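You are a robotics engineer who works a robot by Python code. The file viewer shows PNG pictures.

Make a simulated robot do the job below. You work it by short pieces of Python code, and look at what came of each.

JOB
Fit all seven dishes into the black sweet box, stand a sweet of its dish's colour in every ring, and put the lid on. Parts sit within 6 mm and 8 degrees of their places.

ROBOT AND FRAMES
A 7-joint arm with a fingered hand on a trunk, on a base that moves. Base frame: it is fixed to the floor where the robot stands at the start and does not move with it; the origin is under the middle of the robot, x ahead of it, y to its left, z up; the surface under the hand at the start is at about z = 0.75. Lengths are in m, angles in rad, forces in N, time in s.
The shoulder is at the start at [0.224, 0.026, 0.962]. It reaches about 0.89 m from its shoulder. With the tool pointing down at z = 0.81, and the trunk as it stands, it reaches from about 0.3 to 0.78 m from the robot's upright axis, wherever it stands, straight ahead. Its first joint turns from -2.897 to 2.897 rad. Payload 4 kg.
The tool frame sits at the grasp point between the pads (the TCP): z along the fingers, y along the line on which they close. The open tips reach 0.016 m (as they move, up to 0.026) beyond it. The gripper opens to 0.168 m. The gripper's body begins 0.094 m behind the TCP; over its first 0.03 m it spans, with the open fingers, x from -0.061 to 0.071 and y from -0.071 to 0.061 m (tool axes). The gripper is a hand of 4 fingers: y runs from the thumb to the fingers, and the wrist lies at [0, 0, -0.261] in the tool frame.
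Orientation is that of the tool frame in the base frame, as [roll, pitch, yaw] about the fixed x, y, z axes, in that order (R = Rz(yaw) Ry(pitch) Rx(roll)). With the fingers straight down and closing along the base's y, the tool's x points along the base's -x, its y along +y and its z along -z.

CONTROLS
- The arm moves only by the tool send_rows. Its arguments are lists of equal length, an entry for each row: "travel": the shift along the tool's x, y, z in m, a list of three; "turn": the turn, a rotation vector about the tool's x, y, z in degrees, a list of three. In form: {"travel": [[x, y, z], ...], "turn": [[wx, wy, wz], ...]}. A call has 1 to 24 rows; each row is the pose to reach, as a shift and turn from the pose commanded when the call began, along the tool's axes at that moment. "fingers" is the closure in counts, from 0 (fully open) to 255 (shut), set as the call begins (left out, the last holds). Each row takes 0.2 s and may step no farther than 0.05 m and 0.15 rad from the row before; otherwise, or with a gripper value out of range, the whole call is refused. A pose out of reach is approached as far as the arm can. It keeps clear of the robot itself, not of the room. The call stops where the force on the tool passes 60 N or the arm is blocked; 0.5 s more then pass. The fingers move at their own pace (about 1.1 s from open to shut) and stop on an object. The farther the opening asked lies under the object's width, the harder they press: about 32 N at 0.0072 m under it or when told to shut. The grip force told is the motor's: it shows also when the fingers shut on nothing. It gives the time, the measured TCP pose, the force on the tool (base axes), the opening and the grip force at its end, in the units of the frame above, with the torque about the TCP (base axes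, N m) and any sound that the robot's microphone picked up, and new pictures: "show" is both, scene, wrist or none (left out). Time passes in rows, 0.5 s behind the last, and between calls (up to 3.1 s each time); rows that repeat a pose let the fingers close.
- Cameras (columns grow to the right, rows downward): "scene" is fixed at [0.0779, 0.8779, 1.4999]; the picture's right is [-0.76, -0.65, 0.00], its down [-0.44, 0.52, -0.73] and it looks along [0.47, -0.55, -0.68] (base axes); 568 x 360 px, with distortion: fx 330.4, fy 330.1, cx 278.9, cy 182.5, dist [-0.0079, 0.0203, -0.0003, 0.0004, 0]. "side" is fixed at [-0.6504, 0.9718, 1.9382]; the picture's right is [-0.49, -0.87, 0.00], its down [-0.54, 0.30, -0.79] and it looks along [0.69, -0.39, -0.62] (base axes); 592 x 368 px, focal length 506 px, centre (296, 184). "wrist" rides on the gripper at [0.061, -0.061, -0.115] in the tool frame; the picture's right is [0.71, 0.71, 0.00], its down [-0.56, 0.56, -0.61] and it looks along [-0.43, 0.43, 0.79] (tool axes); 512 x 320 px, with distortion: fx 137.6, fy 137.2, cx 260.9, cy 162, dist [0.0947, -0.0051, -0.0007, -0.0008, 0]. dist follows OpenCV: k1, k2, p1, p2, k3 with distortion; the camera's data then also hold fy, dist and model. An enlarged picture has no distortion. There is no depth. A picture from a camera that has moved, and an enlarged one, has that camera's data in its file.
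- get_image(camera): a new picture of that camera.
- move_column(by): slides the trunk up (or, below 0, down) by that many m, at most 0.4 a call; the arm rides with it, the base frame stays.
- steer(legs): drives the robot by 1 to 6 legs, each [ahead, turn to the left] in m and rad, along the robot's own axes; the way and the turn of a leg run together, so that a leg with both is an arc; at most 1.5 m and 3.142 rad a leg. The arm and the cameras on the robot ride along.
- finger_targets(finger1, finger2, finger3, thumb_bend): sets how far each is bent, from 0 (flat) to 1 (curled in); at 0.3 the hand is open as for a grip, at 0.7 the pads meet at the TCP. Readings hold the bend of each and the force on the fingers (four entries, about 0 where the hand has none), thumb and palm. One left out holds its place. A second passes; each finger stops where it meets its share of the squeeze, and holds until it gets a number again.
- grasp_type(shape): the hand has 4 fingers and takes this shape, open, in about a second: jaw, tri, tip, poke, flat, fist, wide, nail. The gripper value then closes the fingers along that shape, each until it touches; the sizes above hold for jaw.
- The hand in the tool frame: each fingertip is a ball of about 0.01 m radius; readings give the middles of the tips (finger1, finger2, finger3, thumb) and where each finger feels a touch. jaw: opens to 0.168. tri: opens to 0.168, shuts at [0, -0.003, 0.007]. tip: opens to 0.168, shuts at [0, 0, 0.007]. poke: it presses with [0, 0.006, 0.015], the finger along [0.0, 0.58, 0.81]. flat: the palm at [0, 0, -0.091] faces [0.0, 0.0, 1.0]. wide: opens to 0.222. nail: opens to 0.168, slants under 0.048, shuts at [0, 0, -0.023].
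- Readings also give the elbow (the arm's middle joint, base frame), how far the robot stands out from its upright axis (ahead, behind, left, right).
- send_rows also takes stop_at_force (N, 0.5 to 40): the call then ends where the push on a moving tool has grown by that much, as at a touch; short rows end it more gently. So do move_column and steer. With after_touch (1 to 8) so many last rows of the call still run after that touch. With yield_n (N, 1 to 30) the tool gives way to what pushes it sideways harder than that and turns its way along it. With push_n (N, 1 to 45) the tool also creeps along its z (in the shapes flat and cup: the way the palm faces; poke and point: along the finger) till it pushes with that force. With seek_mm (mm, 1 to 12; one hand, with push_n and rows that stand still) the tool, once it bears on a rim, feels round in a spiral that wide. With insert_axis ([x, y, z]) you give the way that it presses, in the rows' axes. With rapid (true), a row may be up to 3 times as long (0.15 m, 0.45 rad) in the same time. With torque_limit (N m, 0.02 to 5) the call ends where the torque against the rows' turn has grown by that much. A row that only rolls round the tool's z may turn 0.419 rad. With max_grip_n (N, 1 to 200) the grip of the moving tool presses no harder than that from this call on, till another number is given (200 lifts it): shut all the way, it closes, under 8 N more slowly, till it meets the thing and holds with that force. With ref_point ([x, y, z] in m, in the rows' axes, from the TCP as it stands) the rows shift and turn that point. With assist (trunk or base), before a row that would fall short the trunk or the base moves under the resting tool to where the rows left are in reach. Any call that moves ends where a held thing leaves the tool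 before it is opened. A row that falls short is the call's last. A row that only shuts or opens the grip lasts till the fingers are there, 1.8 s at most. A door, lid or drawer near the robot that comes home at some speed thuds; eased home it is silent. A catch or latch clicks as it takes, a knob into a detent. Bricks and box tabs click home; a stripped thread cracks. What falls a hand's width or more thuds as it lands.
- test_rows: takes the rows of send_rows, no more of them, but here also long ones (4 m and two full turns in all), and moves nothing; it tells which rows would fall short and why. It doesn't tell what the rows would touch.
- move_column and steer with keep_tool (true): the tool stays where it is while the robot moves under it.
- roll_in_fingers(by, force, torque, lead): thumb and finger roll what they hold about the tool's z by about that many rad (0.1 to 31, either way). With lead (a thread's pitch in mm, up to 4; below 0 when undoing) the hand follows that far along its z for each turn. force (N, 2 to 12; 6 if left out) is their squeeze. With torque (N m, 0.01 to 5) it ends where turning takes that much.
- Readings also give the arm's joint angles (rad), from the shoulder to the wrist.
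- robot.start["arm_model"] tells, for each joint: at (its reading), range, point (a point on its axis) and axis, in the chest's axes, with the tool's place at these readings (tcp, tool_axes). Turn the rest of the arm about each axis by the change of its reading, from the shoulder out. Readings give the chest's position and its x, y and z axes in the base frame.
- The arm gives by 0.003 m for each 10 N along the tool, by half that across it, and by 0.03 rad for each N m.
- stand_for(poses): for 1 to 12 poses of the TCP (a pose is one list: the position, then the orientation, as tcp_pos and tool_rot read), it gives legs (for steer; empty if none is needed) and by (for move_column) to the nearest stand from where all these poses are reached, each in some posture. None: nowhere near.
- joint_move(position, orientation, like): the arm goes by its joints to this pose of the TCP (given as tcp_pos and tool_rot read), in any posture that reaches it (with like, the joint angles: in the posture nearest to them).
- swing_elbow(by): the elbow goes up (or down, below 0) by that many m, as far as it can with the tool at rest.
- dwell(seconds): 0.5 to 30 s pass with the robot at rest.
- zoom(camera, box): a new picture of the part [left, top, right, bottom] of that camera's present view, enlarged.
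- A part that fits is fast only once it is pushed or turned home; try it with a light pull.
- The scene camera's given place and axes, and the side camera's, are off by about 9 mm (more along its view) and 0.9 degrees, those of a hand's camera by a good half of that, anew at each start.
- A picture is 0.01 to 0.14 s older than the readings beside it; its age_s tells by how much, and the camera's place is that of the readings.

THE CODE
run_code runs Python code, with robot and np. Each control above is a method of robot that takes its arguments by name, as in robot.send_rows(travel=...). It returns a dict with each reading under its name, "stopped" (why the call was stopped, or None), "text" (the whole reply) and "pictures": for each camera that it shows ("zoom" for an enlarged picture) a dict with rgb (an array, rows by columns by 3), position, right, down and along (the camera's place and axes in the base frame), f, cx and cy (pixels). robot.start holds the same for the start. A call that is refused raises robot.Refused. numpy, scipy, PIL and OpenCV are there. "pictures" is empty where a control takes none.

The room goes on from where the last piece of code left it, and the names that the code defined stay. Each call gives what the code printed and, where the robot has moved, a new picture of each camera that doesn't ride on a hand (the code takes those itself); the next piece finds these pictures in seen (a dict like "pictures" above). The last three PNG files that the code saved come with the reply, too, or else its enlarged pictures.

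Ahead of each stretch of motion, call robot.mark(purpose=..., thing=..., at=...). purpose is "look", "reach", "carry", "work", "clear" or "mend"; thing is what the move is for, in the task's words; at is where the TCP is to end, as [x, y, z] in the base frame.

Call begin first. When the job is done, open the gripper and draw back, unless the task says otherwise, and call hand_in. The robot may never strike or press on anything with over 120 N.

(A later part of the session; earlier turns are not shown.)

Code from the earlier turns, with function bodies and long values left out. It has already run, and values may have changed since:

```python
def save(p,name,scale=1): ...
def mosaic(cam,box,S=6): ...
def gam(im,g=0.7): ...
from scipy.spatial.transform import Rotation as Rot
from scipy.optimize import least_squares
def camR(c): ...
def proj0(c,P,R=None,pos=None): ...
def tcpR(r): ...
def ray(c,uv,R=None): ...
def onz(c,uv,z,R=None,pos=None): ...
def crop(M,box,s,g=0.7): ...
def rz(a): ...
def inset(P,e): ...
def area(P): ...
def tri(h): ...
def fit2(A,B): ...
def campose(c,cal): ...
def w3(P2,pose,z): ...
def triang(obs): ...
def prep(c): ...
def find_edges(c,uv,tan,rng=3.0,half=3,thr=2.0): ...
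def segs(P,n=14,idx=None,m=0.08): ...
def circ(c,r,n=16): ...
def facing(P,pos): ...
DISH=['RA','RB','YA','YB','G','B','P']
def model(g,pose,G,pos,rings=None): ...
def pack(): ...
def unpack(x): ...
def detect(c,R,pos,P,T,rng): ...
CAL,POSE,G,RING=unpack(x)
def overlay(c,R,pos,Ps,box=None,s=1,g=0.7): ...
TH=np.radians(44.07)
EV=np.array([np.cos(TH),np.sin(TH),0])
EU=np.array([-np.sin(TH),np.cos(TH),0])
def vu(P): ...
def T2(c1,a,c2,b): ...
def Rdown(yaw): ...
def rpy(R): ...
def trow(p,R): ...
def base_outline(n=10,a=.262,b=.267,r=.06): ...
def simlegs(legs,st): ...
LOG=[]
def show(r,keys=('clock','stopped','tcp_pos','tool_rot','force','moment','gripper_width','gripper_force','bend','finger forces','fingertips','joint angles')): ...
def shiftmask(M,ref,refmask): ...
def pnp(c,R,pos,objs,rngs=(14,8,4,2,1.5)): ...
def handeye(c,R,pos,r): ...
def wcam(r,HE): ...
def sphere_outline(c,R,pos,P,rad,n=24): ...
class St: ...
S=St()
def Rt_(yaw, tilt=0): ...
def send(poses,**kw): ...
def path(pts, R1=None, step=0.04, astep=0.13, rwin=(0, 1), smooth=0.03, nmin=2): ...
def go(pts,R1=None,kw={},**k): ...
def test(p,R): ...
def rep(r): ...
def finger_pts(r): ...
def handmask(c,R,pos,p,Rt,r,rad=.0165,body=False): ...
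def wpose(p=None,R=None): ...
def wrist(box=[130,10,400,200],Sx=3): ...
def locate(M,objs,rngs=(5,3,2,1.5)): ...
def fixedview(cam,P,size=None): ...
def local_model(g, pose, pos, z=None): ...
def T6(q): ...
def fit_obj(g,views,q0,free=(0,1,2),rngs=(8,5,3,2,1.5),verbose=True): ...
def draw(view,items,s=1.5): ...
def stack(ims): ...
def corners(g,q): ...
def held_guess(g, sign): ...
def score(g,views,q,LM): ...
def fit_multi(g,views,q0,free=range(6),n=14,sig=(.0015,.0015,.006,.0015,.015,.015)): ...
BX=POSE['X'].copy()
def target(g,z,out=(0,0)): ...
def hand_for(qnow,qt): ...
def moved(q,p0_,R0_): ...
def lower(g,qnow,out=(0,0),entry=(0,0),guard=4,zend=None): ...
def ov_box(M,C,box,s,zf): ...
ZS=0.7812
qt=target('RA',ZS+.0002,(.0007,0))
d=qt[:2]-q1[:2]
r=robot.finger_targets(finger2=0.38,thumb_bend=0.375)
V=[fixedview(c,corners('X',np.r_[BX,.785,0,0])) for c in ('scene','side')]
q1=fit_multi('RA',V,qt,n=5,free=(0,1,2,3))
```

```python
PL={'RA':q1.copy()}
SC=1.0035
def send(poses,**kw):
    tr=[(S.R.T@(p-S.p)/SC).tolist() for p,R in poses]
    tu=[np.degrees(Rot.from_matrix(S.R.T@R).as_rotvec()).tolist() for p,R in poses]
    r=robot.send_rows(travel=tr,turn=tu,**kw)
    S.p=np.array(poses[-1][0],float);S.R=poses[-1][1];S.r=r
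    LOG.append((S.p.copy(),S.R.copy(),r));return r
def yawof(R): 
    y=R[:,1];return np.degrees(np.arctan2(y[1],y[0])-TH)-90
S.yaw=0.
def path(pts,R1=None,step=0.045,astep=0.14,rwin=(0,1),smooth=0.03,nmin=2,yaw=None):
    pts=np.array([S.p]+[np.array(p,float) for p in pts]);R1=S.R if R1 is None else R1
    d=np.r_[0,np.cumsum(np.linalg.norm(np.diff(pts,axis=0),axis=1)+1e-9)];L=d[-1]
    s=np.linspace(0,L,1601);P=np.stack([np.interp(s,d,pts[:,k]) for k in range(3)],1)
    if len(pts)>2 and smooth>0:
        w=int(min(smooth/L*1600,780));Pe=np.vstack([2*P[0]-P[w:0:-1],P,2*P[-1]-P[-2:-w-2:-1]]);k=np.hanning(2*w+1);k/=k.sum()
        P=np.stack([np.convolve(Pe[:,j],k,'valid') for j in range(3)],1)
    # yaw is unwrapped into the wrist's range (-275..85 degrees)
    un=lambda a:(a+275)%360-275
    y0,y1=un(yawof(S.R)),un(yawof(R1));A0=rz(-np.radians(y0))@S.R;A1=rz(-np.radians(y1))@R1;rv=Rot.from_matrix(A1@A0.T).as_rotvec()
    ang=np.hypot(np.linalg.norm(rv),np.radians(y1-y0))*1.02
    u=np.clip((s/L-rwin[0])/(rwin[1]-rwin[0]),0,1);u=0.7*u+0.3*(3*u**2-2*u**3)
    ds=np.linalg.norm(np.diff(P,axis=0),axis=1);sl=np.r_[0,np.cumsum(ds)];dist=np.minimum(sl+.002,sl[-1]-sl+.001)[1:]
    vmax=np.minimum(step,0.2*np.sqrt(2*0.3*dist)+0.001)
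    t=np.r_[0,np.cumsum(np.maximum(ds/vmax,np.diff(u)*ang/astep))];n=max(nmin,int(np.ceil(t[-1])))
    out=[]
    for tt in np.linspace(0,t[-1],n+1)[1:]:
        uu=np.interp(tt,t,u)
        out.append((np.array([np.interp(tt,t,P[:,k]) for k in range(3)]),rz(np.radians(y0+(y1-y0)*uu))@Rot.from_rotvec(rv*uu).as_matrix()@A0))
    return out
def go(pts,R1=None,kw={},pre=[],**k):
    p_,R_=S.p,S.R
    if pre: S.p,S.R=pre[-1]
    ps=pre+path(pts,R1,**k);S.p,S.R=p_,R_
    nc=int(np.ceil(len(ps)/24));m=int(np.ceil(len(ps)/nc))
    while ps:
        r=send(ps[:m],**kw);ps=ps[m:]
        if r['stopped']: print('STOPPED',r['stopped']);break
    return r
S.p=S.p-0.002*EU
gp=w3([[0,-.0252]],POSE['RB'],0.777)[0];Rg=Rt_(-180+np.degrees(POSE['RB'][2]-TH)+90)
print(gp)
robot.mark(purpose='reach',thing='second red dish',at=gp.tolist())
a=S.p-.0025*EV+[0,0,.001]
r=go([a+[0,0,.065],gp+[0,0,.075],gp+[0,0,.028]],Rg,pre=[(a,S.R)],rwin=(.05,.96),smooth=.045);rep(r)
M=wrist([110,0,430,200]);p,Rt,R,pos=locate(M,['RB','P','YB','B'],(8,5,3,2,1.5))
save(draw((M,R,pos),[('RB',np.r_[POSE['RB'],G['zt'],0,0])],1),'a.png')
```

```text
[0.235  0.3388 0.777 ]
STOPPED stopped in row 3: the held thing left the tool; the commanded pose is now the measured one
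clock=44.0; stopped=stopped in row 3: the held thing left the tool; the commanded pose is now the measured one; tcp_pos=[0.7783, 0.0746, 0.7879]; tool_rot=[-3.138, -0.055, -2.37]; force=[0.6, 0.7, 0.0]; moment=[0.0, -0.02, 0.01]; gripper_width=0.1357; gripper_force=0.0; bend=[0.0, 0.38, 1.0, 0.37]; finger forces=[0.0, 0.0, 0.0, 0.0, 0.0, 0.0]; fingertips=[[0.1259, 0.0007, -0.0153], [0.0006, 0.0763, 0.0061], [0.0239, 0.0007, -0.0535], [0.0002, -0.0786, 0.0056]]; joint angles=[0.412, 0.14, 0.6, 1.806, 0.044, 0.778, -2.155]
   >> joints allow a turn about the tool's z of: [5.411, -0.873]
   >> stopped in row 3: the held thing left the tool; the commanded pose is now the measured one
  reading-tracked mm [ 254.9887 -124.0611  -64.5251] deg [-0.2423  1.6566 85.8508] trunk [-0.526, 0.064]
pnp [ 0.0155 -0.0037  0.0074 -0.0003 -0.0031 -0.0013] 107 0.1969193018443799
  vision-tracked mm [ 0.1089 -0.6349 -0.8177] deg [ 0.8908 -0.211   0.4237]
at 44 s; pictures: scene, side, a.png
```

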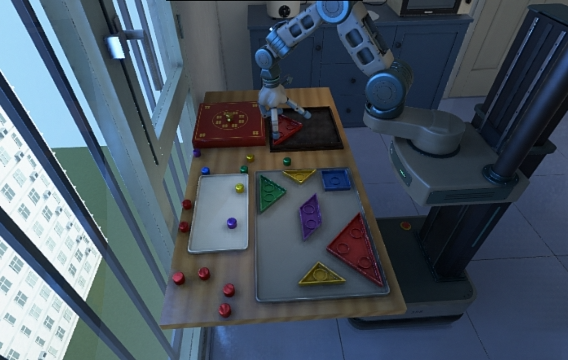

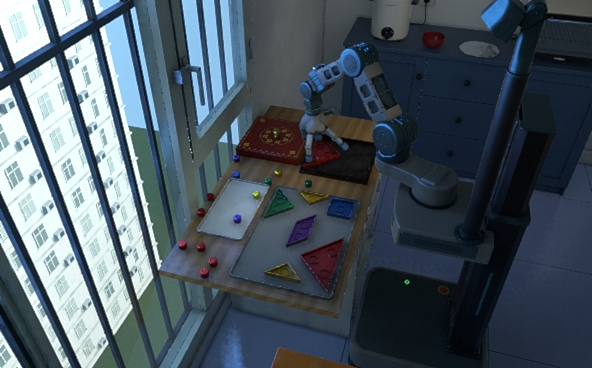

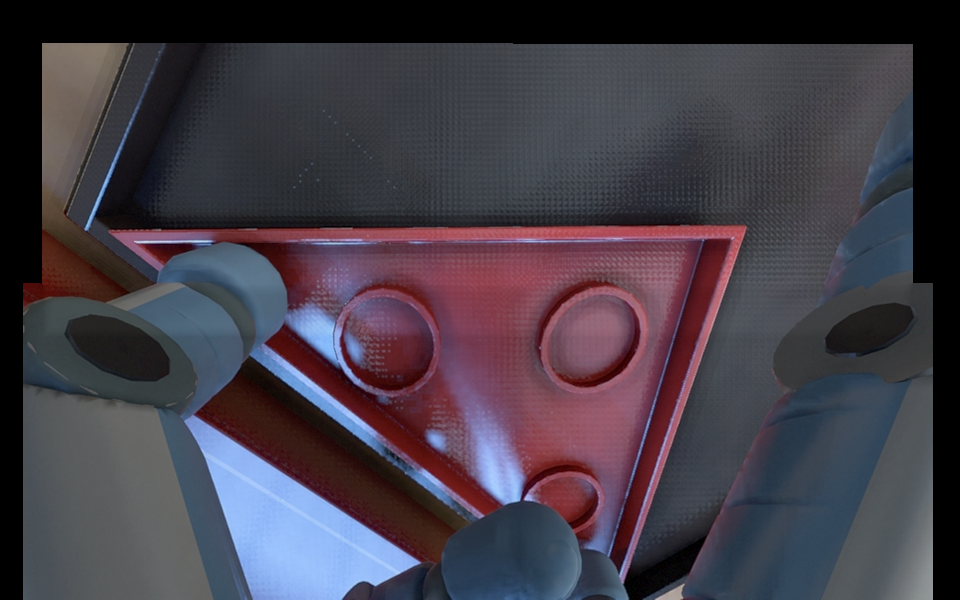

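```python
Q6={g:np.r_[POSE[g],G['zt'],0,0] for g in DISH};Q6['X']=np.r_[BX,G['Xz'],0,0];Q6['L']=np.r_[POSE['L'],G['Lz'],0,0];Q6['RA']=PL['RA'].copy()
def world_model(g,pos):
    P,T=local_model(g,Q6[g],pos);R,t=T6(Q6[g]);return P@R.T+t,T@R.T
def locate(M,objs,rngs=(8,5,3,2,1.5),rot=True,n=1,sig=.0015):
    R0_,pos0=wpose();L=[world_model(g,pos0) for g in objs];P=np.vstack([m[0] for m in L]);T=np.vstack([m[1] for m in L])
    fr=((P-pos0)@R0_)[:,2]>0.05;P=P[fr];T=T[fr]
    def f(x):
        Rt=Rot.from_rotvec(x[:3]).as_matrix()@S.R;return wpose(S.p+x[3:],Rt)
    best=[];rs=np.random.RandomState(1);w=np.array([1/.0012]*3+[1/.01]*3) if rot else np.array([1/.00002]*3+[1/.01]*3)
    for i in range(n):
        x=np.r_[0,0,0,rs.randn(3)*sig*(i>0)]
        for rng in rngs:
            e,nn,ok,st=detect(M,*f(x),P,T,rng)
            s=least_squares(lambda x:np.r_[(np.sum((proj0(M,P,*f(x))-e)*nn,1)*np.minimum(1,st/10))[ok],x*w*.5],x,loss='cauchy',f_scale=max(.5,rng/4),x_scale=.001);x=s.x
        d=np.sum((proj0(M,P,*f(x))-e)*nn,1);best.append((np.sum(ok*np.minimum(st/15,1)*np.exp(-d**2/.72)),x,ok.sum()))
    best.sort(key=lambda t:-t[0]);sc,x,k=best[0]
    print('  vision-tracked vu mm',vu(x[3:])*1000,'deg',np.degrees(vu(x[:3])),'score',[round(b[0]) for b in best],'of',k)
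    return S.p+x[3:],Rot.from_rotvec(x[:3]).as_matrix()@S.R,*f(x)
S.p=np.array(r['tcp_pos'])+[-.0005,.0012,0];S.R=tcpR(r)
M=wrist([110,0,430,200]);p,Rt,R,pos=locate(M,['RA','X'],n=6)
S.p,S.R=p,Rt
robot.mark(purpose='reach',thing='second red dish',at=gp.tolist())
r=go([S.p+[0,0,.065],gp+[0,0,.075],gp+[0,0,.028]],Rg,rwin=(.05,.96),smooth=.045);rep(r)
M=wrist([110,0,430,200]);p,Rt,R,pos=locate(M,['RB','P','YB','B'],n=6)
save(draw((M,R,pos),[('RB',Q6['RB'])],1),'a.png')
```

```text
vision-tracked vu mm [ 1.8949 -0.7967 -0.3787] deg [-0.0136 -0.0055  0.0673] score [110, 110, 110, 68, 67, 59] of 154
clock=50.2; stopped=None; tcp_pos=[0.2355, 0.3369, 0.8068]; tool_rot=[3.138, -0.002, 0.769]; force=[-0.8, -0.6, -0.2]; moment=[0.02, -0.02, 0.02]; gripper_width=0.1356; gripper_force=0.0; bend=[0.0, 0.38, 1.0, 0.37]; finger forces=[0.0, 0.0, 0.0, 0.0, 0.0, 0.0]; fingertips=[[0.1259, 0.0007, -0.0153], [0.0006, 0.0763, 0.0061], [0.0239, 0.0007, -0.0535], [-0.0001, -0.0792, 0.0069]]; joint angles=[-1.562, 1.129, 0.265, 2.292, 0.002, 0.583, 2.004]
   >> joints allow a turn about the tool's z of: [1.047, -5.411]
  reading-tracked mm [ 0.5159 -1.883   1.8   ] deg [-0.0682 -0.2255  0.0003] trunk [-0.526, 0.064]
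  vision-tracked vu mm [-0.38    0.0179  0.615 ] deg [-0.0191 -0.0436 -0.0073] score [118, 118, 118, 118, 80, 64] of 153
at 50 s; pictures: scene, side, a.png
```

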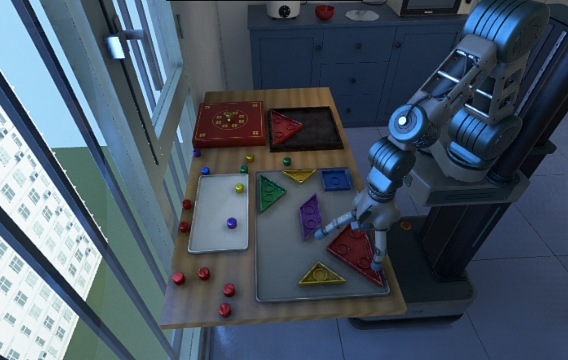

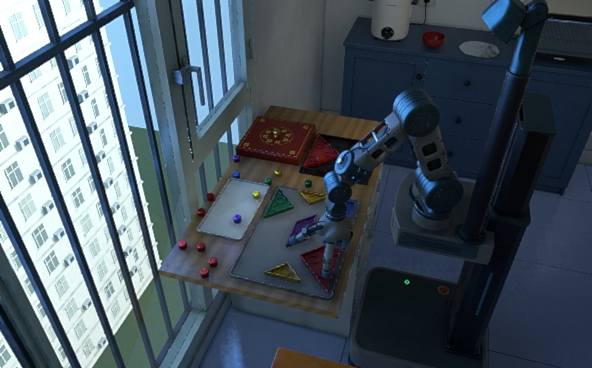

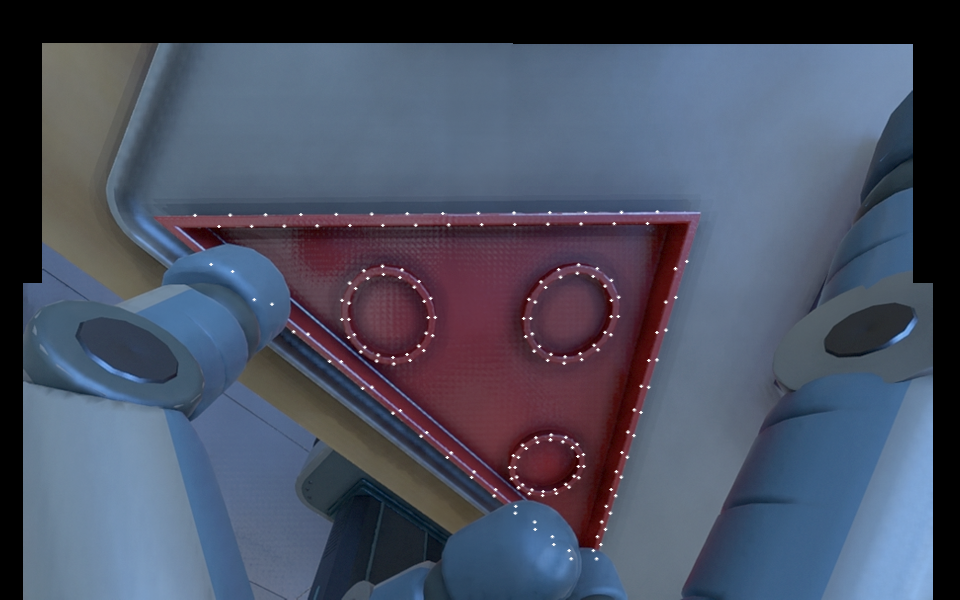

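```python
S.p=p.copy()
def wait_grip(fmin=7,n=4):
    r=S.r
    while n and min(r['finger forces'][1],r['finger forces'][4])<fmin:
        r=robot.dwell(seconds=.5);n-=1;show(r,('clock','bend','finger forces','fingertips','force'))
    S.r=r;return min(r['finger forces'][1],r['finger forces'][4])>=fmin*.7
gq=w3([[0,-.0263]],POSE['RB'],0.7768)[0]
r=send(path([np.r_[gp[:2],.797],np.r_[gp[:2],.781],gq],smooth=.004,step=.012));show(r,('force','finger forces'))
r=robot.finger_targets(finger2=0.255,thumb_bend=0.33);rep(r);S.r=r
ok=wait_grip(6.5)
if ok:
    robot.mark(purpose='carry',thing='second red dish',at=w3([[0,-.107]],BX,.787)[0].tolist())
    qa=Q6['RB'].copy();pa,Ra=S.p.copy(),S.R.copy()
    r=send([(S.p+[0,0,z],S.R) for z in (.002,.007,.014,.02)]);rep(r)
    q0=moved(qa,pa,Ra);q0[3]-=.003;q0[4:]=np.radians(2.5)*EU[:2];q0[:2]+=.0025*EV[:2]+.0018*S.R[:2,1]
    V=[fixedview(c,corners('RB',q0)) for c in ('scene','side')]
    q1=fit_multi('RB',V,q0,n=14)
    save(stack([draw(v,[('RB',q1)],1.2) for v in V]),'a.png')
```

```text
force=[0.9, -0.5, 0.2]; finger forces=[0.0, 0.0, 0.1, 0.1, 0.2, 0.1]
   >> joints allow a turn about the tool's z of: [1.047, -5.236]
clock=52.4; stopped=None; tcp_pos=[0.2342, 0.3353, 0.7777]; tool_rot=[3.14, -0.004, 0.771]; force=[-0.6, 0.8, 0.0]; moment=[0.07, 0.05, 0.03]; gripper_width=0.1396; gripper_force=2.0; bend=[0.0, 0.32, 1.0, 0.33]; finger forces=[0.1, 2.6, 0.1, 0.1, 1.8, 0.1]; fingertips=[[0.1259, 0.0007, -0.0153], [-0.0002, 0.0899, 0.0065], [0.0239, 0.0007, -0.0535], [-0.0002, -0.0863, 0.0069]]; joint angles=[-1.557, 1.121, 0.351, 2.306, 0.002, 0.482, 2.004]
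   >> mean force: [-0.03, 0.1, 0.06]
   >> touch: [-, [0.001, 0.0953, 0.0122], -, [0.002, -0.0914, 0.0128]]
  reading-tracked mm [ 0.0063 -2.7181  0.9   ] deg [ 0.094  -0.2281  0.115 ] trunk [-0.526, 0.064]
clock=52.9; bend=[0.0, 0.31, 1.0, 0.33]; finger forces=[0.0, 8.2, 0.1, 0.0, 6.8, 0.1]; fingertips=[[0.1259, 0.0007, -0.0153], [0.0004, 0.0928, 0.0055], [0.0239, 0.0007, -0.0535], [0.0008, -0.0849, 0.0085]]; force=[-0.7, 0.3, 0.2]
   >> mean force: [-0.95, 0.17, 0.79]
   >> touch: [-, [0.0013, 0.099, 0.011], -, [0.0022, -0.09, 0.0129]]
clock=54.4; stopped=stopped in row 4: the held thing left the tool; the commanded pose is now the measured one; tcp_pos=[0.2337, 0.3365, 0.7967]; tool_rot=[-3.141, -0.004, 0.769]; force=[-0.9, 0.2, -0.5]; moment=[0.01, 0.0, -0.01]; gripper_width=0.1402; gripper_force=0.0; bend=[0.0, 0.24, 1.0, 0.33]; finger forces=[0.0, 0.0, 0.1, 0.0, 0.1, 0.1]; fingertips=[[0.1259, 0.0007, -0.0153], [0.0, 0.1017, 0.0041], [0.0239, 0.0007, -0.0535], [0.0003, -0.0875, 0.0069]]; joint angles=[-1.557, 1.119, 0.284, 2.306, 0.002, 0.548, 2.007]
   >> joints allow a turn about the tool's z of: [1.047, -5.236]
   >> stopped in row 4: the held thing left the tool; the commanded pose is now the measured one
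  reading-tracked mm [-0.4937 -1.5181 -0.1   ] deg [ 0.1838 -0.1411  0.0006] trunk [-0.526, 0.064]
  scores [47, 45, 43, 43, 42, 39]
  RB: vu [432.4164  83.013 ] yaw -91.27 z 791.9 tilt [-2.466   9.1244] n [60, 56] med 0.19
at 54 s; pictures: scene, side, a.png
```

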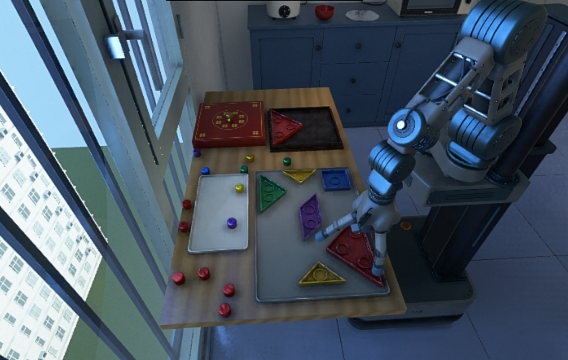

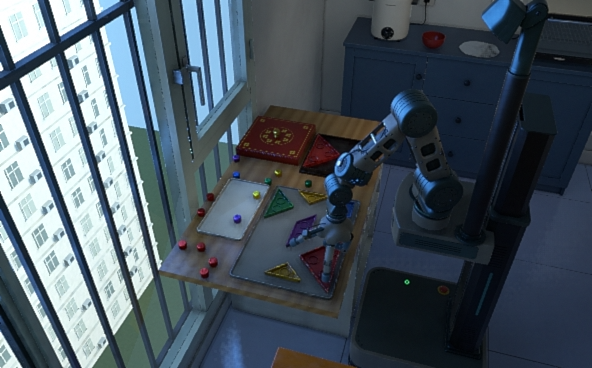

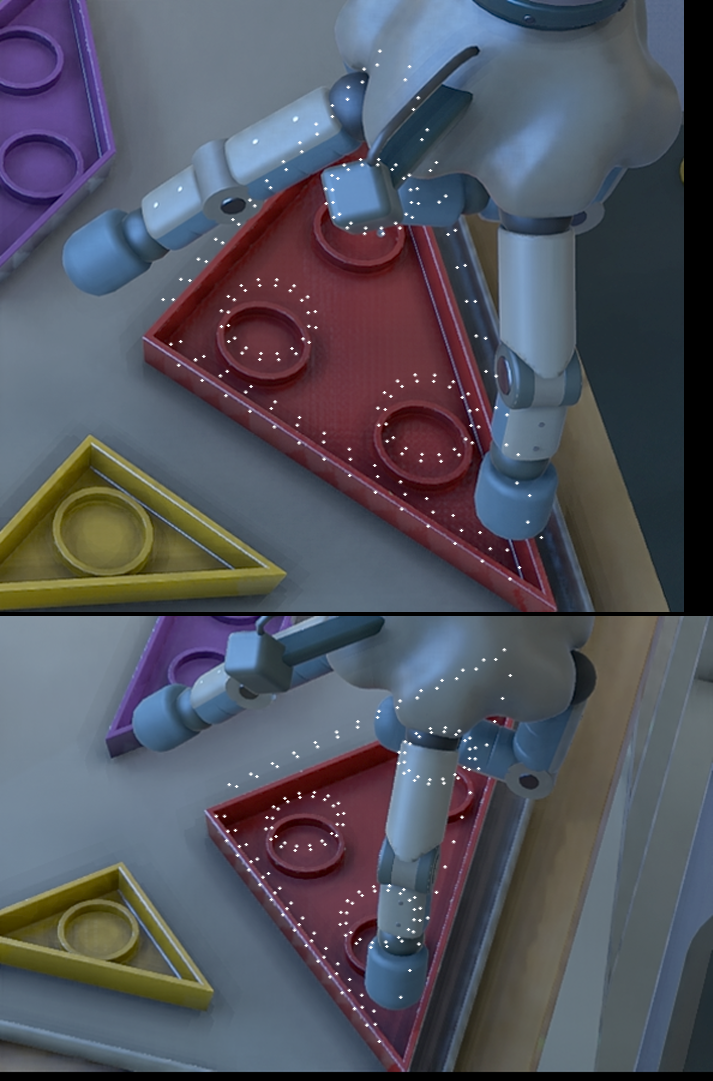

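```python
q=fit_multi('RB',V,Q6['RB'],free=(0,1,2),sig=(.004,.004,.015,0,0,0),n=24);Q6['RB']=q.copy();POSE['RB']=q[:3].copy()
M=wrist([110,0,430,200]);p,Rt,R,pos=locate(M,['RB','YB'],n=6)
save(stack([draw(V[0],[('RB',q)],1.2),draw((M,R,pos),[('RB',q)],1)]),'a.png')
```

```text
scores [193, 193, 193, 193, 193, 193]
  RB: vu [430.6294  80.6365] yaw -89.41 z 772.6 tilt [0. 0.] n [122, 106] med 0.17
  vision-tracked vu mm [-0.7854  0.116   0.6797] deg [-0.0075 -0.0522  0.0364] score [111, 111, 111, 80, 60, 55] of 150
at 54 s; pictures: a.png
```

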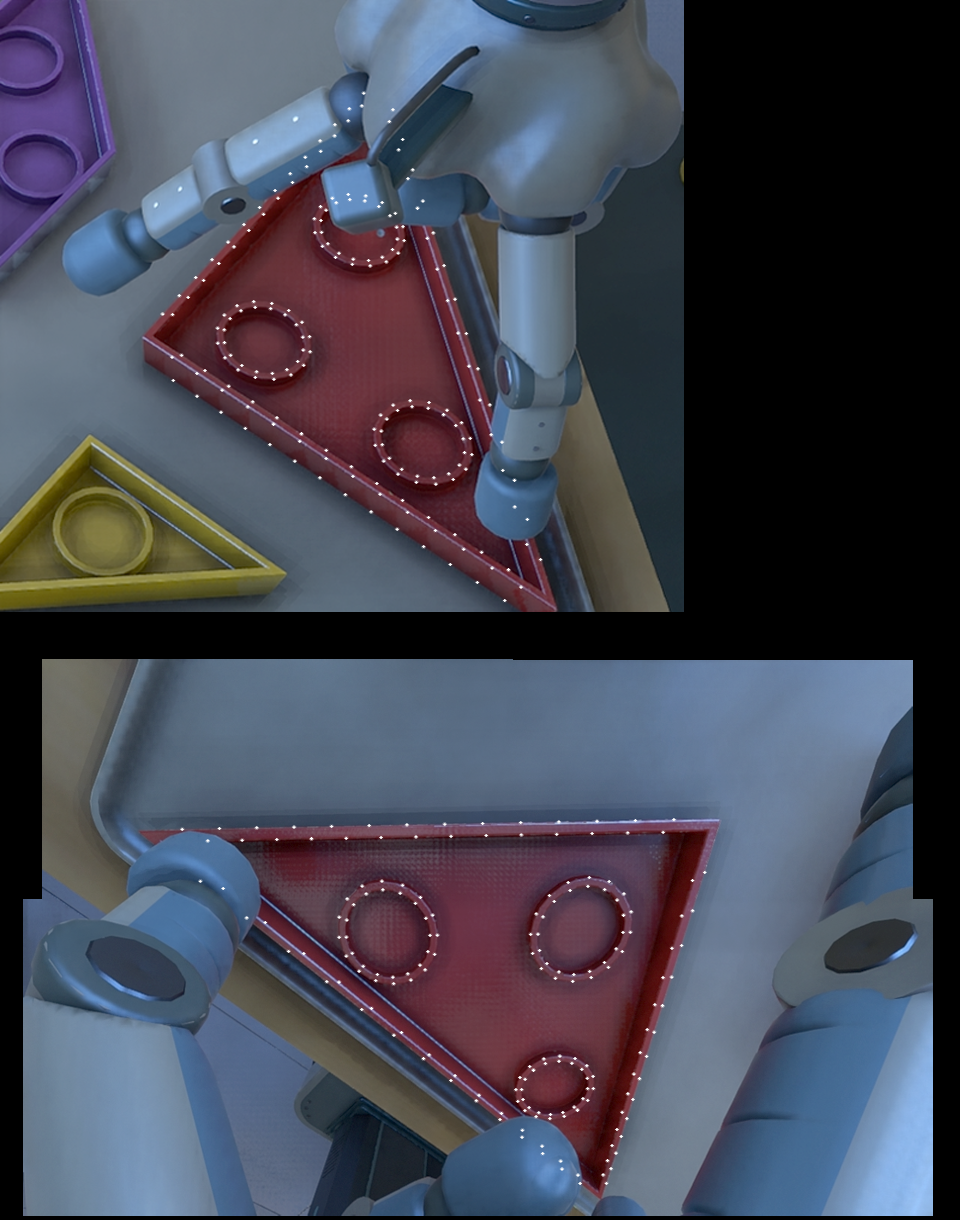

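```python
S.p=p.copy()
Rg=Rt_(-180+np.degrees(POSE['RB'][2]-TH)+90,-2.7)
gp=w3([[0,-.0256]],POSE['RB'],0.7775)[0];gq=w3([[0,-.0267]],POSE['RB'],0.7760)[0]
robot.mark(purpose='mend',thing='second red dish',at=gq.tolist())
r=robot.finger_targets(finger1=0.452,finger2=0.375,thumb_bend=0.368);show(r,('clock','bend','fingertips'))
r=send([(np.r_[gp[:2],z],Rg) for z in (.7965,.7955,.794)],max_grip_n=22);show(r,('clock','bend','fingertips'))
n=0
while n<3 and (r['fingertips'][0][0]>.065 or r['fingertips'][1][1]>.082):
    r=robot.dwell(seconds=.5);show(r,('clock','bend','fingertips'));n+=1
r=send([(np.r_[gp[:2],.790],Rg),(np.r_[gp[:2],.784],Rg),(np.r_[gp[:2],.779],Rg),(gq,Rg)]);rep(r)
```

```text
clock=55.6; bend=[0.32, 0.33, 1.0, 0.36]; fingertips=[[0.0884, 0.0002, 0.0076], [-0.0007, 0.0874, 0.006], [0.0239, 0.0007, -0.0535], [-0.0001, -0.0813, 0.0076]]
   >> mean force: [-0.02, 0.13, -0.12]
clock=56.7; bend=[0.4, 0.37, 1.0, 0.36]; fingertips=[[0.0729, -0.0003, 0.0094], [0.0005, 0.079, 0.0069], [0.0239, 0.0007, -0.0535], [-0.0001, -0.0813, 0.0076]]
   >> joints allow a turn about the tool's z of: [1.047, -5.236]
clock=57.2; bend=[0.43, 0.37, 1.0, 0.36]; fingertips=[[0.0664, -0.0003, 0.0081], [0.0005, 0.079, 0.0069], [0.0239, 0.0007, -0.0535], [-0.0001, -0.0813, 0.0076]]
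   >> mean force: [-0.23, -0.07, -0.04]
clock=57.7; bend=[0.45, 0.37, 1.0, 0.36]; fingertips=[[0.0611, 0.0001, 0.0061], [0.0005, 0.079, 0.0069], [0.0239, 0.0007, -0.0535], [-0.0001, -0.0813, 0.0076]]
   >> mean force: [-0.28, 0.16, -0.04]
clock=58.8; stopped=None; tcp_pos=[0.2346, 0.3373, 0.7763]; tool_rot=[3.137, -0.048, 0.778]; force=[0.5, 0.6, -0.1]; moment=[0.01, -0.01, 0.02]; gripper_width=0.0872; gripper_force=0.1; bend=[0.45, 0.37, 1.0, 0.36]; finger forces=[0.0, 0.0, 0.1, 0.0, 0.1, 0.0]; fingertips=[[0.0611, 0.0001, 0.0061], [0.0005, 0.079, 0.0069], [0.0239, 0.0007, -0.0535], [-0.0001, -0.0813, 0.0076]]; joint angles=[-1.573, 1.114, 0.346, 2.334, 0.026, 0.422, 2.007]
   >> joints allow a turn about the tool's z of: [1.047, -5.236]
  reading-tracked mm [ 0.2725 -1.3862  0.3   ] deg [-0.1518 -0.2204 -0.1009] trunk [-0.526, 0.064]
at 59 s; pictures: scene, side
```

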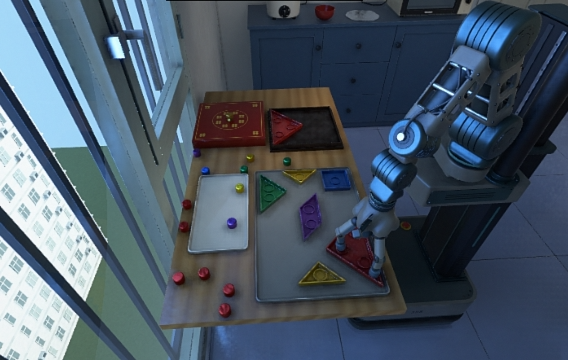

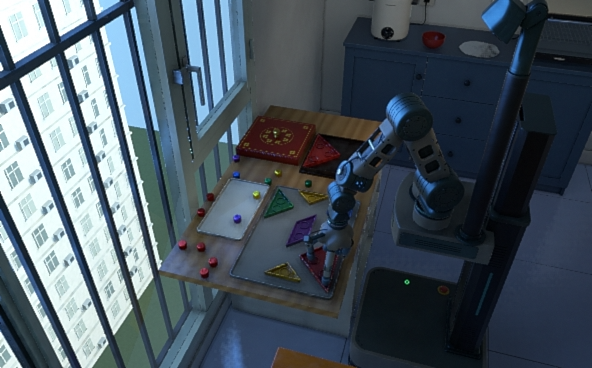

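```python
Rg=Rt_(-180+np.degrees(POSE['RB'][2]-TH)+90,0.3);gq=w3([[0,-.0264]],POSE['RB'],0.7758)[0]
r=send([(gq,Rg)]);show(r,('force','finger forces','fingertips'))
r=robot.finger_targets(finger1=0.395,finger2=0.265,thumb_bend=0.33);show(r,('clock','bend','finger forces','fingertips','force'))
for i in range(2):
    r=robot.dwell(seconds=.6);show(r,('clock','bend','finger forces','fingertips','force'))
S.r=r
```

```text
force=[0.4, -1.0, 0.0]; finger forces=[0.1, 0.0, 0.0, 0.0, 0.1, 0.1]; fingertips=[[0.0611, 0.0001, 0.0061], [0.0005, 0.079, 0.0069], [0.0239, 0.0007, -0.0535], [-0.0001, -0.0813, 0.0076]]
   >> joints allow a turn about the tool's z of: [1.047, -5.411]
clock=60.5; bend=[0.42, 0.36, 1.0, 0.33]; finger forces=[6.5, 2.8, 0.0, 0.1, 2.5, 0.0]; fingertips=[[0.068, -0.0003, 0.0069], [-0.0001, 0.0817, 0.0096], [0.0239, 0.0007, -0.0535], [0.0012, -0.0869, 0.0073]]; force=[-0.7, -1.0, 1.1]
   >> mean force: [-0.49, -0.32, 0.7]
   >> touch: [[0.0752, 0.0001, 0.0129], [-0.0081, 0.0823, 0.0084], -, [-0.0077, -0.0873, 0.0059]]
clock=61.1; bend=[0.42, 0.34, 1.0, 0.33]; finger forces=[6.4, 2.9, 0.2, 0.1, 2.6, 0.0]; fingertips=[[0.068, -0.0003, 0.0069], [-0.0011, 0.0831, 0.0081], [0.0239, 0.0007, -0.0535], [0.0007, -0.0883, 0.0063]]; force=[-0.3, -0.6, 1.2]
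   >> mean force: [-0.7, -0.48, 1.06]
   >> touch: [[0.0749, -0.0008, 0.0127], [-0.0077, 0.0839, 0.008], -, [-0.008, -0.0869, 0.0055]]
clock=61.7; bend=[0.42, 0.34, 1.0, 0.33]; finger forces=[6.5, 2.9, 0.1, 0.0, 2.6, 0.0]; fingertips=[[0.068, -0.0003, 0.0069], [-0.0011, 0.0831, 0.0081], [0.0239, 0.0007, -0.0535], [0.0007, -0.0883, 0.0063]]; force=[0.7, -0.8, 0.9]
   >> mean force: [-0.64, -0.55, 1.35]
   >> touch: [[0.0753, -0.001, 0.0125], [-0.0078, 0.0835, 0.0084], -, [-0.008, -0.0871, 0.0058]]
at 62 s; pictures: scene, side
```

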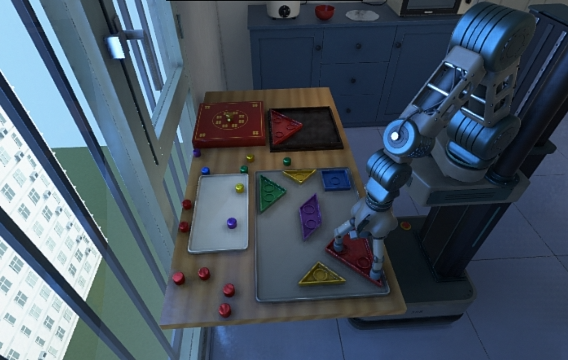

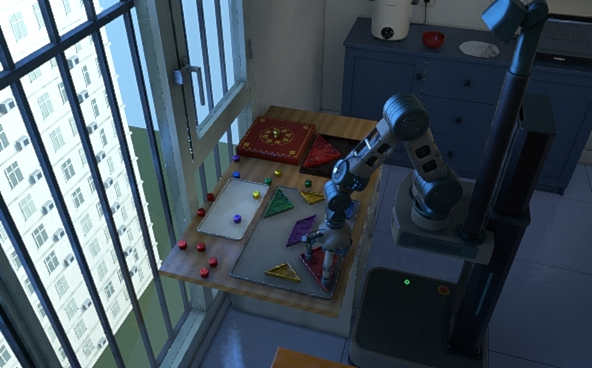

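```python
robot.mark(purpose='carry',thing='second red dish',at=w3([[0,-.107]],BX,.787)[0].tolist())
qa=Q6['RB'].copy();pa,Ra=S.p.copy(),S.R.copy()
r=send([(S.p+[0,0,z],S.R) for z in (.002,.005,.009,.013)]);rep(r)
q0=moved(qa,pa,Ra);q0[3]-=.0015;q0[:2]+=.001*EV[:2]
V=[fixedview(c,corners('RB',q0)) for c in ('scene','side')]
q1=fit_multi('RB',V,q0,n=14)
save(stack([draw(v,[('RB',q1)],1.2) for v in V]),'a.png')
```

```text
clock=63.0; stopped=stopped in row 4: the held thing left the tool; the commanded pose is now the measured one; tcp_pos=[0.2361, 0.3376, 0.7851]; tool_rot=[3.141, -0.003, 0.778]; force=[-1.1, -0.6, 0.3]; moment=[-0.01, 0.0, -0.02]; gripper_width=0.1; gripper_force=0.1; bend=[0.39, 0.29, 1.0, 0.32]; finger forces=[0.0, 0.0, 0.0, 0.1, 0.0, 0.0]; fingertips=[[0.0755, -0.0003, 0.0061], [-0.0001, 0.0951, 0.0055], [0.0239, 0.0007, -0.0535], [-0.0004, -0.0863, 0.0069]]; joint angles=[-1.543, 1.103, 0.326, 2.307, 0.002, 0.504, 2.0]
   >> joints allow a turn about the tool's z of: [1.047, -5.411]
   >> stopped in row 4: the held thing left the tool; the commanded pose is now the measured one
  reading-tracked mm [ 1.5591 -1.2971 -3.7   ] deg [ 0.3073 -0.3597 -0.0884] trunk [-0.526, 0.064]
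  scores [53, 50, 47, 41, 40, 39]
  RB: vu [432.3357  88.1938] yaw -89.92 z 783.7 tilt [ 1.8075 -1.3712] n [67, 65] med 0.31
at 63 s; pictures: scene, side, a.png
```

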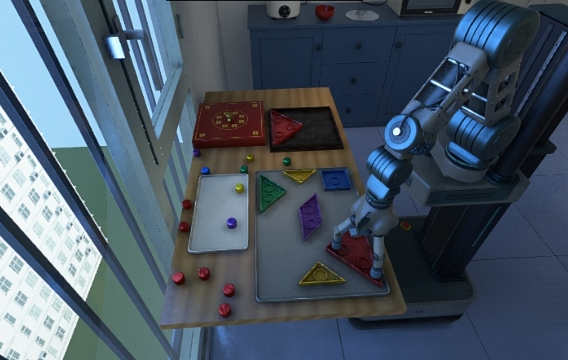

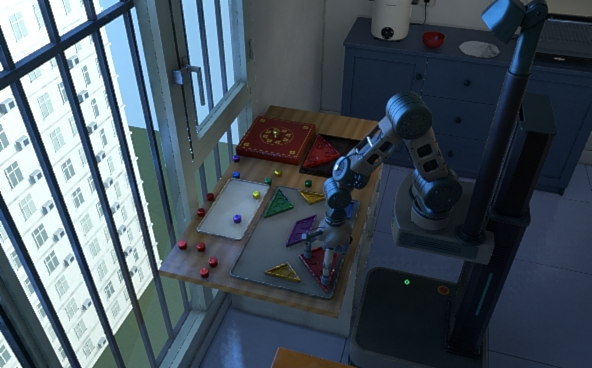

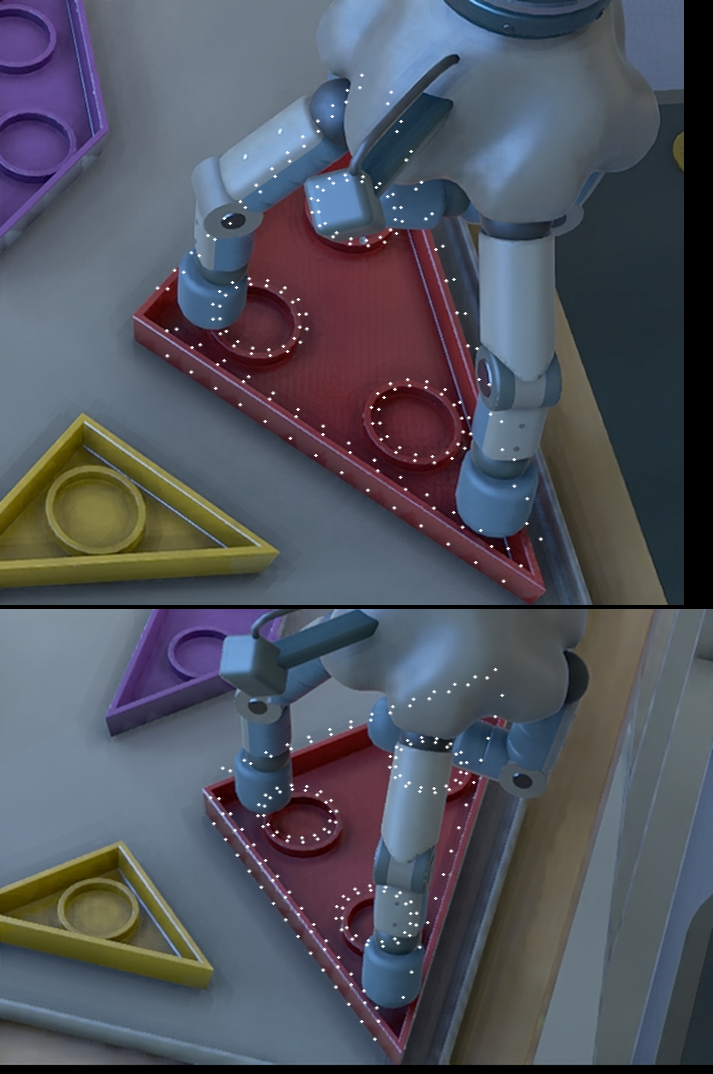

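```python
q=fit_multi('RB',V,Q6['RB'],free=(0,1,2),sig=(.003,.003,.012,0,0,0),n=16);Q6['RB']=q.copy();POSE['RB']=q[:3].copy()
S.p[2]=r['tcp_pos'][2]
M=wrist([110,0,430,200]);p,Rt,R,pos=locate(M,['RB','YB'],n=10,sig=.002);print(p,S.p)
save(stack([draw(V[0],[('RB',q)],1.2),draw((M,R,pos),[('RB',q)],1)]),'a.png')
```

```text
scores [151, 151, 151, 151, 151, 150]
  RB: vu [431.6943  81.2218] yaw -89.68 z 772.6 tilt [0. 0.] n [96, 85] med 0.20
  vision-tracked vu mm [ 0.2445  0.2045 -0.4964] deg [-0.1673 -0.2049 -0.0209] score [82, 82, 82, 82, 82, 82, 82, 52, 44, 43] of 117
[0.2346 0.3392 0.7846] [0.2345 0.3389 0.7851]
at 63 s; pictures: a.png
```

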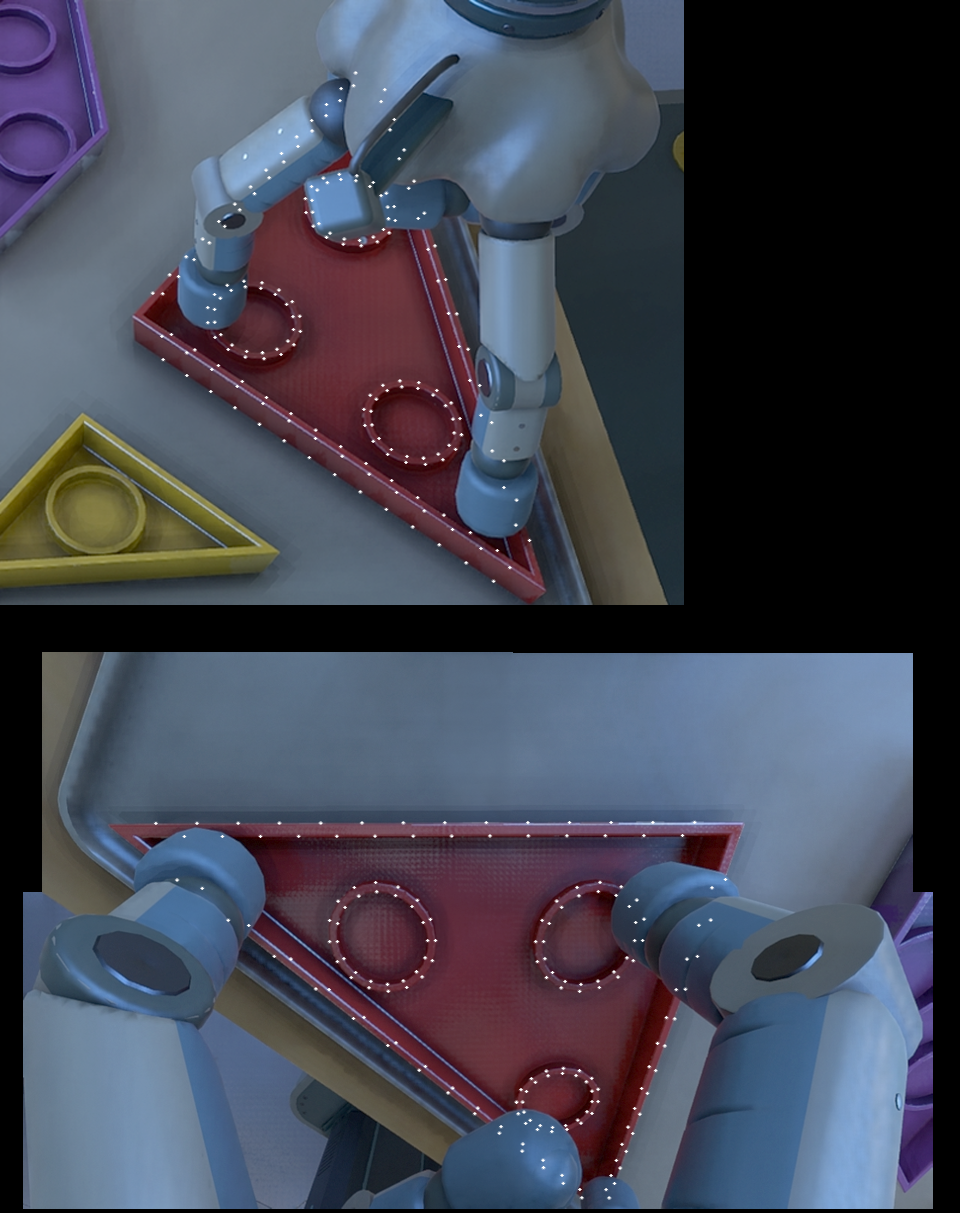

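```python
S.p=p.copy();S.R=Rt
Rg=Rt_(-180+np.degrees(POSE['RB'][2]-TH)+90,0.0)
gq=w3([[0,-.0262]],POSE['RB'],0.7764)[0]
robot.mark(purpose='mend',thing='second red dish',at=gq.tolist())
r=robot.finger_targets(finger1=0.346,finger2=0.365,thumb_bend=0.362);show(r,('clock','bend','fingertips'))
r=send([(np.r_[gq[:2],z],Rg) for z in (.7848,.7845)],max_grip_n=20);show(r,('clock','bend','fingertips'))
n=0
while n<3 and (r['fingertips'][1][1]>.0835):
    r=robot.dwell(seconds=.5);show(r,('clock','bend','fingertips'));n+=1
r=send([(np.r_[gq[:2],z],Rg) for z in (.782,.7795,.7775,.7764)]);rep(r)
```

```text
clock=64.3; bend=[0.34, 0.33, 1.0, 0.37]; fingertips=[[0.0847, -0.0003, 0.0069], [0.0011, 0.086, 0.0072], [0.0239, 0.0007, -0.0535], [-0.0001, -0.0815, 0.0061]]
   >> mean force: [0.09, 0.09, -0.11]
clock=64.9; bend=[0.34, 0.36, 1.0, 0.37]; fingertips=[[0.0847, -0.0003, 0.0069], [0.0, 0.0813, 0.0082], [0.0239, 0.0007, -0.0535], [-0.0001, -0.0815, 0.0061]]
   >> joints allow a turn about the tool's z of: [1.047, -5.411]
clock=66.1; stopped=None; tcp_pos=[0.2357, 0.3392, 0.777]; tool_rot=[3.139, -0.003, 0.778]; force=[0.7, -0.1, 0.1]; moment=[0.0, 0.02, 0.0]; gripper_width=0.1026; gripper_force=0.2; bend=[0.34, 0.36, 1.0, 0.37]; finger forces=[0.0, 0.0, 0.1, 0.1, 0.1, 0.0]; fingertips=[[0.0847, -0.0003, 0.0069], [0.0, 0.0813, 0.0082], [0.0239, 0.0007, -0.0535], [-0.0001, -0.0815, 0.0061]]; joint angles=[-1.539, 1.096, 0.356, 2.304, 0.002, 0.478, 2.002]
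   >> joints allow a turn about the tool's z of: [1.047, -5.411]
  reading-tracked mm [ 0.7478 -1.0894  0.6   ] deg [ 0.0145 -0.2267  0.1889] trunk [-0.526, 0.064]
at 66 s; pictures: scene, side
```

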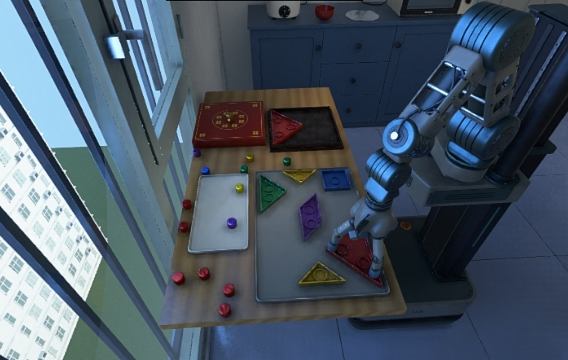

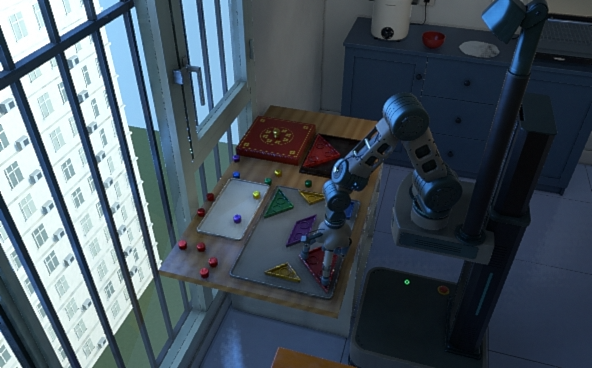

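```python
K=('clock','bend','finger forces','fingertips','force')
r=robot.finger_targets(finger2=0.26,thumb_bend=0.328);show(r,K)
r=robot.dwell(seconds=.6);show(r,K)
r=robot.finger_targets(finger1=0.295);show(r,K)
r=robot.dwell(seconds=.5);show(r,K);S.r=r
```

```text
clock=67.4; bend=[0.34, 0.33, 1.0, 0.33]; finger forces=[0.1, 3.1, 0.0, 0.0, 3.0, 0.1]; fingertips=[[0.0847, -0.0003, 0.0069], [0.0004, 0.0876, 0.0073], [0.0239, 0.0007, -0.0535], [-0.0002, -0.0892, 0.0054]]; force=[0.1, 0.4, -0.3]
   >> mean force: [-0.09, 0.04, 0.17]
   >> touch: [-, [0.0012, 0.0932, 0.0117], -, [0.001, -0.0954, 0.0117]]
clock=68.0; bend=[0.34, 0.33, 1.0, 0.32]; finger forces=[0.1, 4.0, 0.0, 0.1, 3.2, 0.0]; fingertips=[[0.0847, -0.0003, 0.0069], [-0.0002, 0.0881, 0.0068], [0.0239, 0.0007, -0.0535], [0.0004, -0.0893, 0.0069]]; force=[-0.8, -0.4, 1.4]
   >> mean force: [-0.09, -0.45, 0.84]
   >> touch: [-, [-0.0002, 0.093, 0.0113], -, [0.0004, -0.0926, 0.0121]]
clock=69.3; bend=[0.32, 0.32, 1.0, 0.34]; finger forces=[3.9, 6.4, 0.0, 0.1, 5.4, 0.0]; fingertips=[[0.0888, 0.0003, 0.0075], [0.0005, 0.0889, 0.0084], [0.0239, 0.0007, -0.0535], [0.0002, -0.0898, 0.0069]]; force=[0.7, -1.0, 0.1]
   >> mean force: [0.05, 0.0, 0.38]
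   >> touch: [[0.0968, -0.0008, 0.015], [-0.0022, 0.0935, 0.0098], -, [-0.0007, -0.0931, 0.0095]]
clock=69.8; bend=[0.32, 0.32, 1.0, 0.33]; finger forces=[6.2, 8.4, 0.0, 0.0, 13.3, 0.0]; fingertips=[[0.0888, 0.0003, 0.0075], [0.0001, 0.0884, 0.0068], [0.0239, 0.0007, -0.0535], [-0.0006, -0.0891, 0.0062]]; force=[-0.1, -0.1, 0.0]
   >> mean force: [0.16, -0.04, 0.88]
   >> touch: [[0.0981, 0.0011, 0.0147], [-0.0002, 0.0929, 0.0107], -, [-0.0002, -0.0932, 0.0102]]
at 70 s; pictures: scene, side
```

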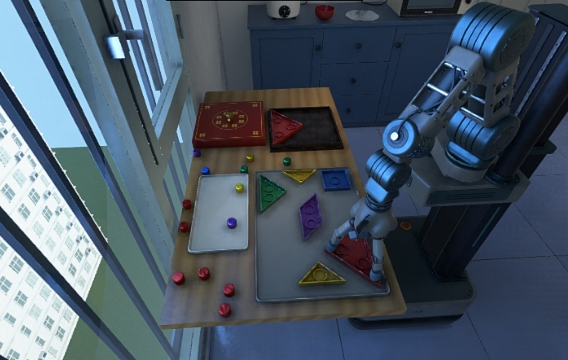

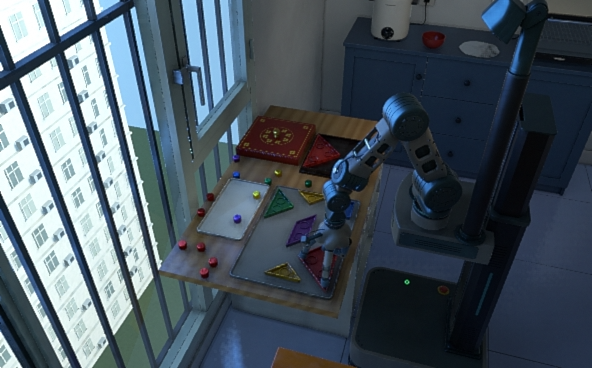

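```python
robot.mark(purpose='carry',thing='second red dish',at=w3([[0,-.107]],BX,.787)[0].tolist())
qa=Q6['RB'].copy();pa,Ra=S.p.copy(),S.R.copy()
r=send([(S.p+[0,0,z],S.R) for z in (.001,.003,.006,.009,.012)]);rep(r)
q0=moved(qa,pa,Ra);q0[3]-=.0015;q0[:2]+=.001*EV[:2]
V=[fixedview(c,corners('RB',q0)) for c in ('scene','side')]
q1=fit_multi('RB',V,q0,n=14)
save(stack([draw(v,[('RB',q1)],1.2) for v in V]),'a.png')
```

```text
clock=71.1; stopped=None; tcp_pos=[0.2347, 0.3385, 0.7888]; tool_rot=[3.141, -0.003, 0.778]; force=[-0.2, -0.7, -1.4]; moment=[-0.08, 0.02, 0.03]; gripper_width=0.1114; gripper_force=13.4; bend=[0.32, 0.32, 1.0, 0.33]; finger forces=[6.2, 8.0, 0.0, 0.0, 13.4, 0.0]; fingertips=[[0.0888, 0.0003, 0.0075], [0.0001, 0.0884, 0.0068], [0.0239, 0.0007, -0.0535], [-0.0006, -0.0891, 0.0062]]; joint angles=[-1.538, 1.096, 0.314, 2.306, 0.002, 0.522, 2.002]
   >> touch: [[0.0982, 0.003, 0.0154], [-0.0012, 0.0927, 0.0118], -, [-0.0012, -0.0936, 0.0097]]
   >> joints allow a turn about the tool's z of: [1.047, -5.411]
  reading-tracked mm [-0.2522 -1.7894  0.4   ] deg [ 0.0962 -0.1464  0.189 ] trunk [-0.526, 0.064]
  scores [129, 126, 126, 126, 126, 126]
  RB: vu [434.4103  81.9236] yaw -89.51 z 784.6 tilt [0.0753 0.1937] n [80, 73] med 0.19
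at 71 s; pictures: scene, side, a.png
```

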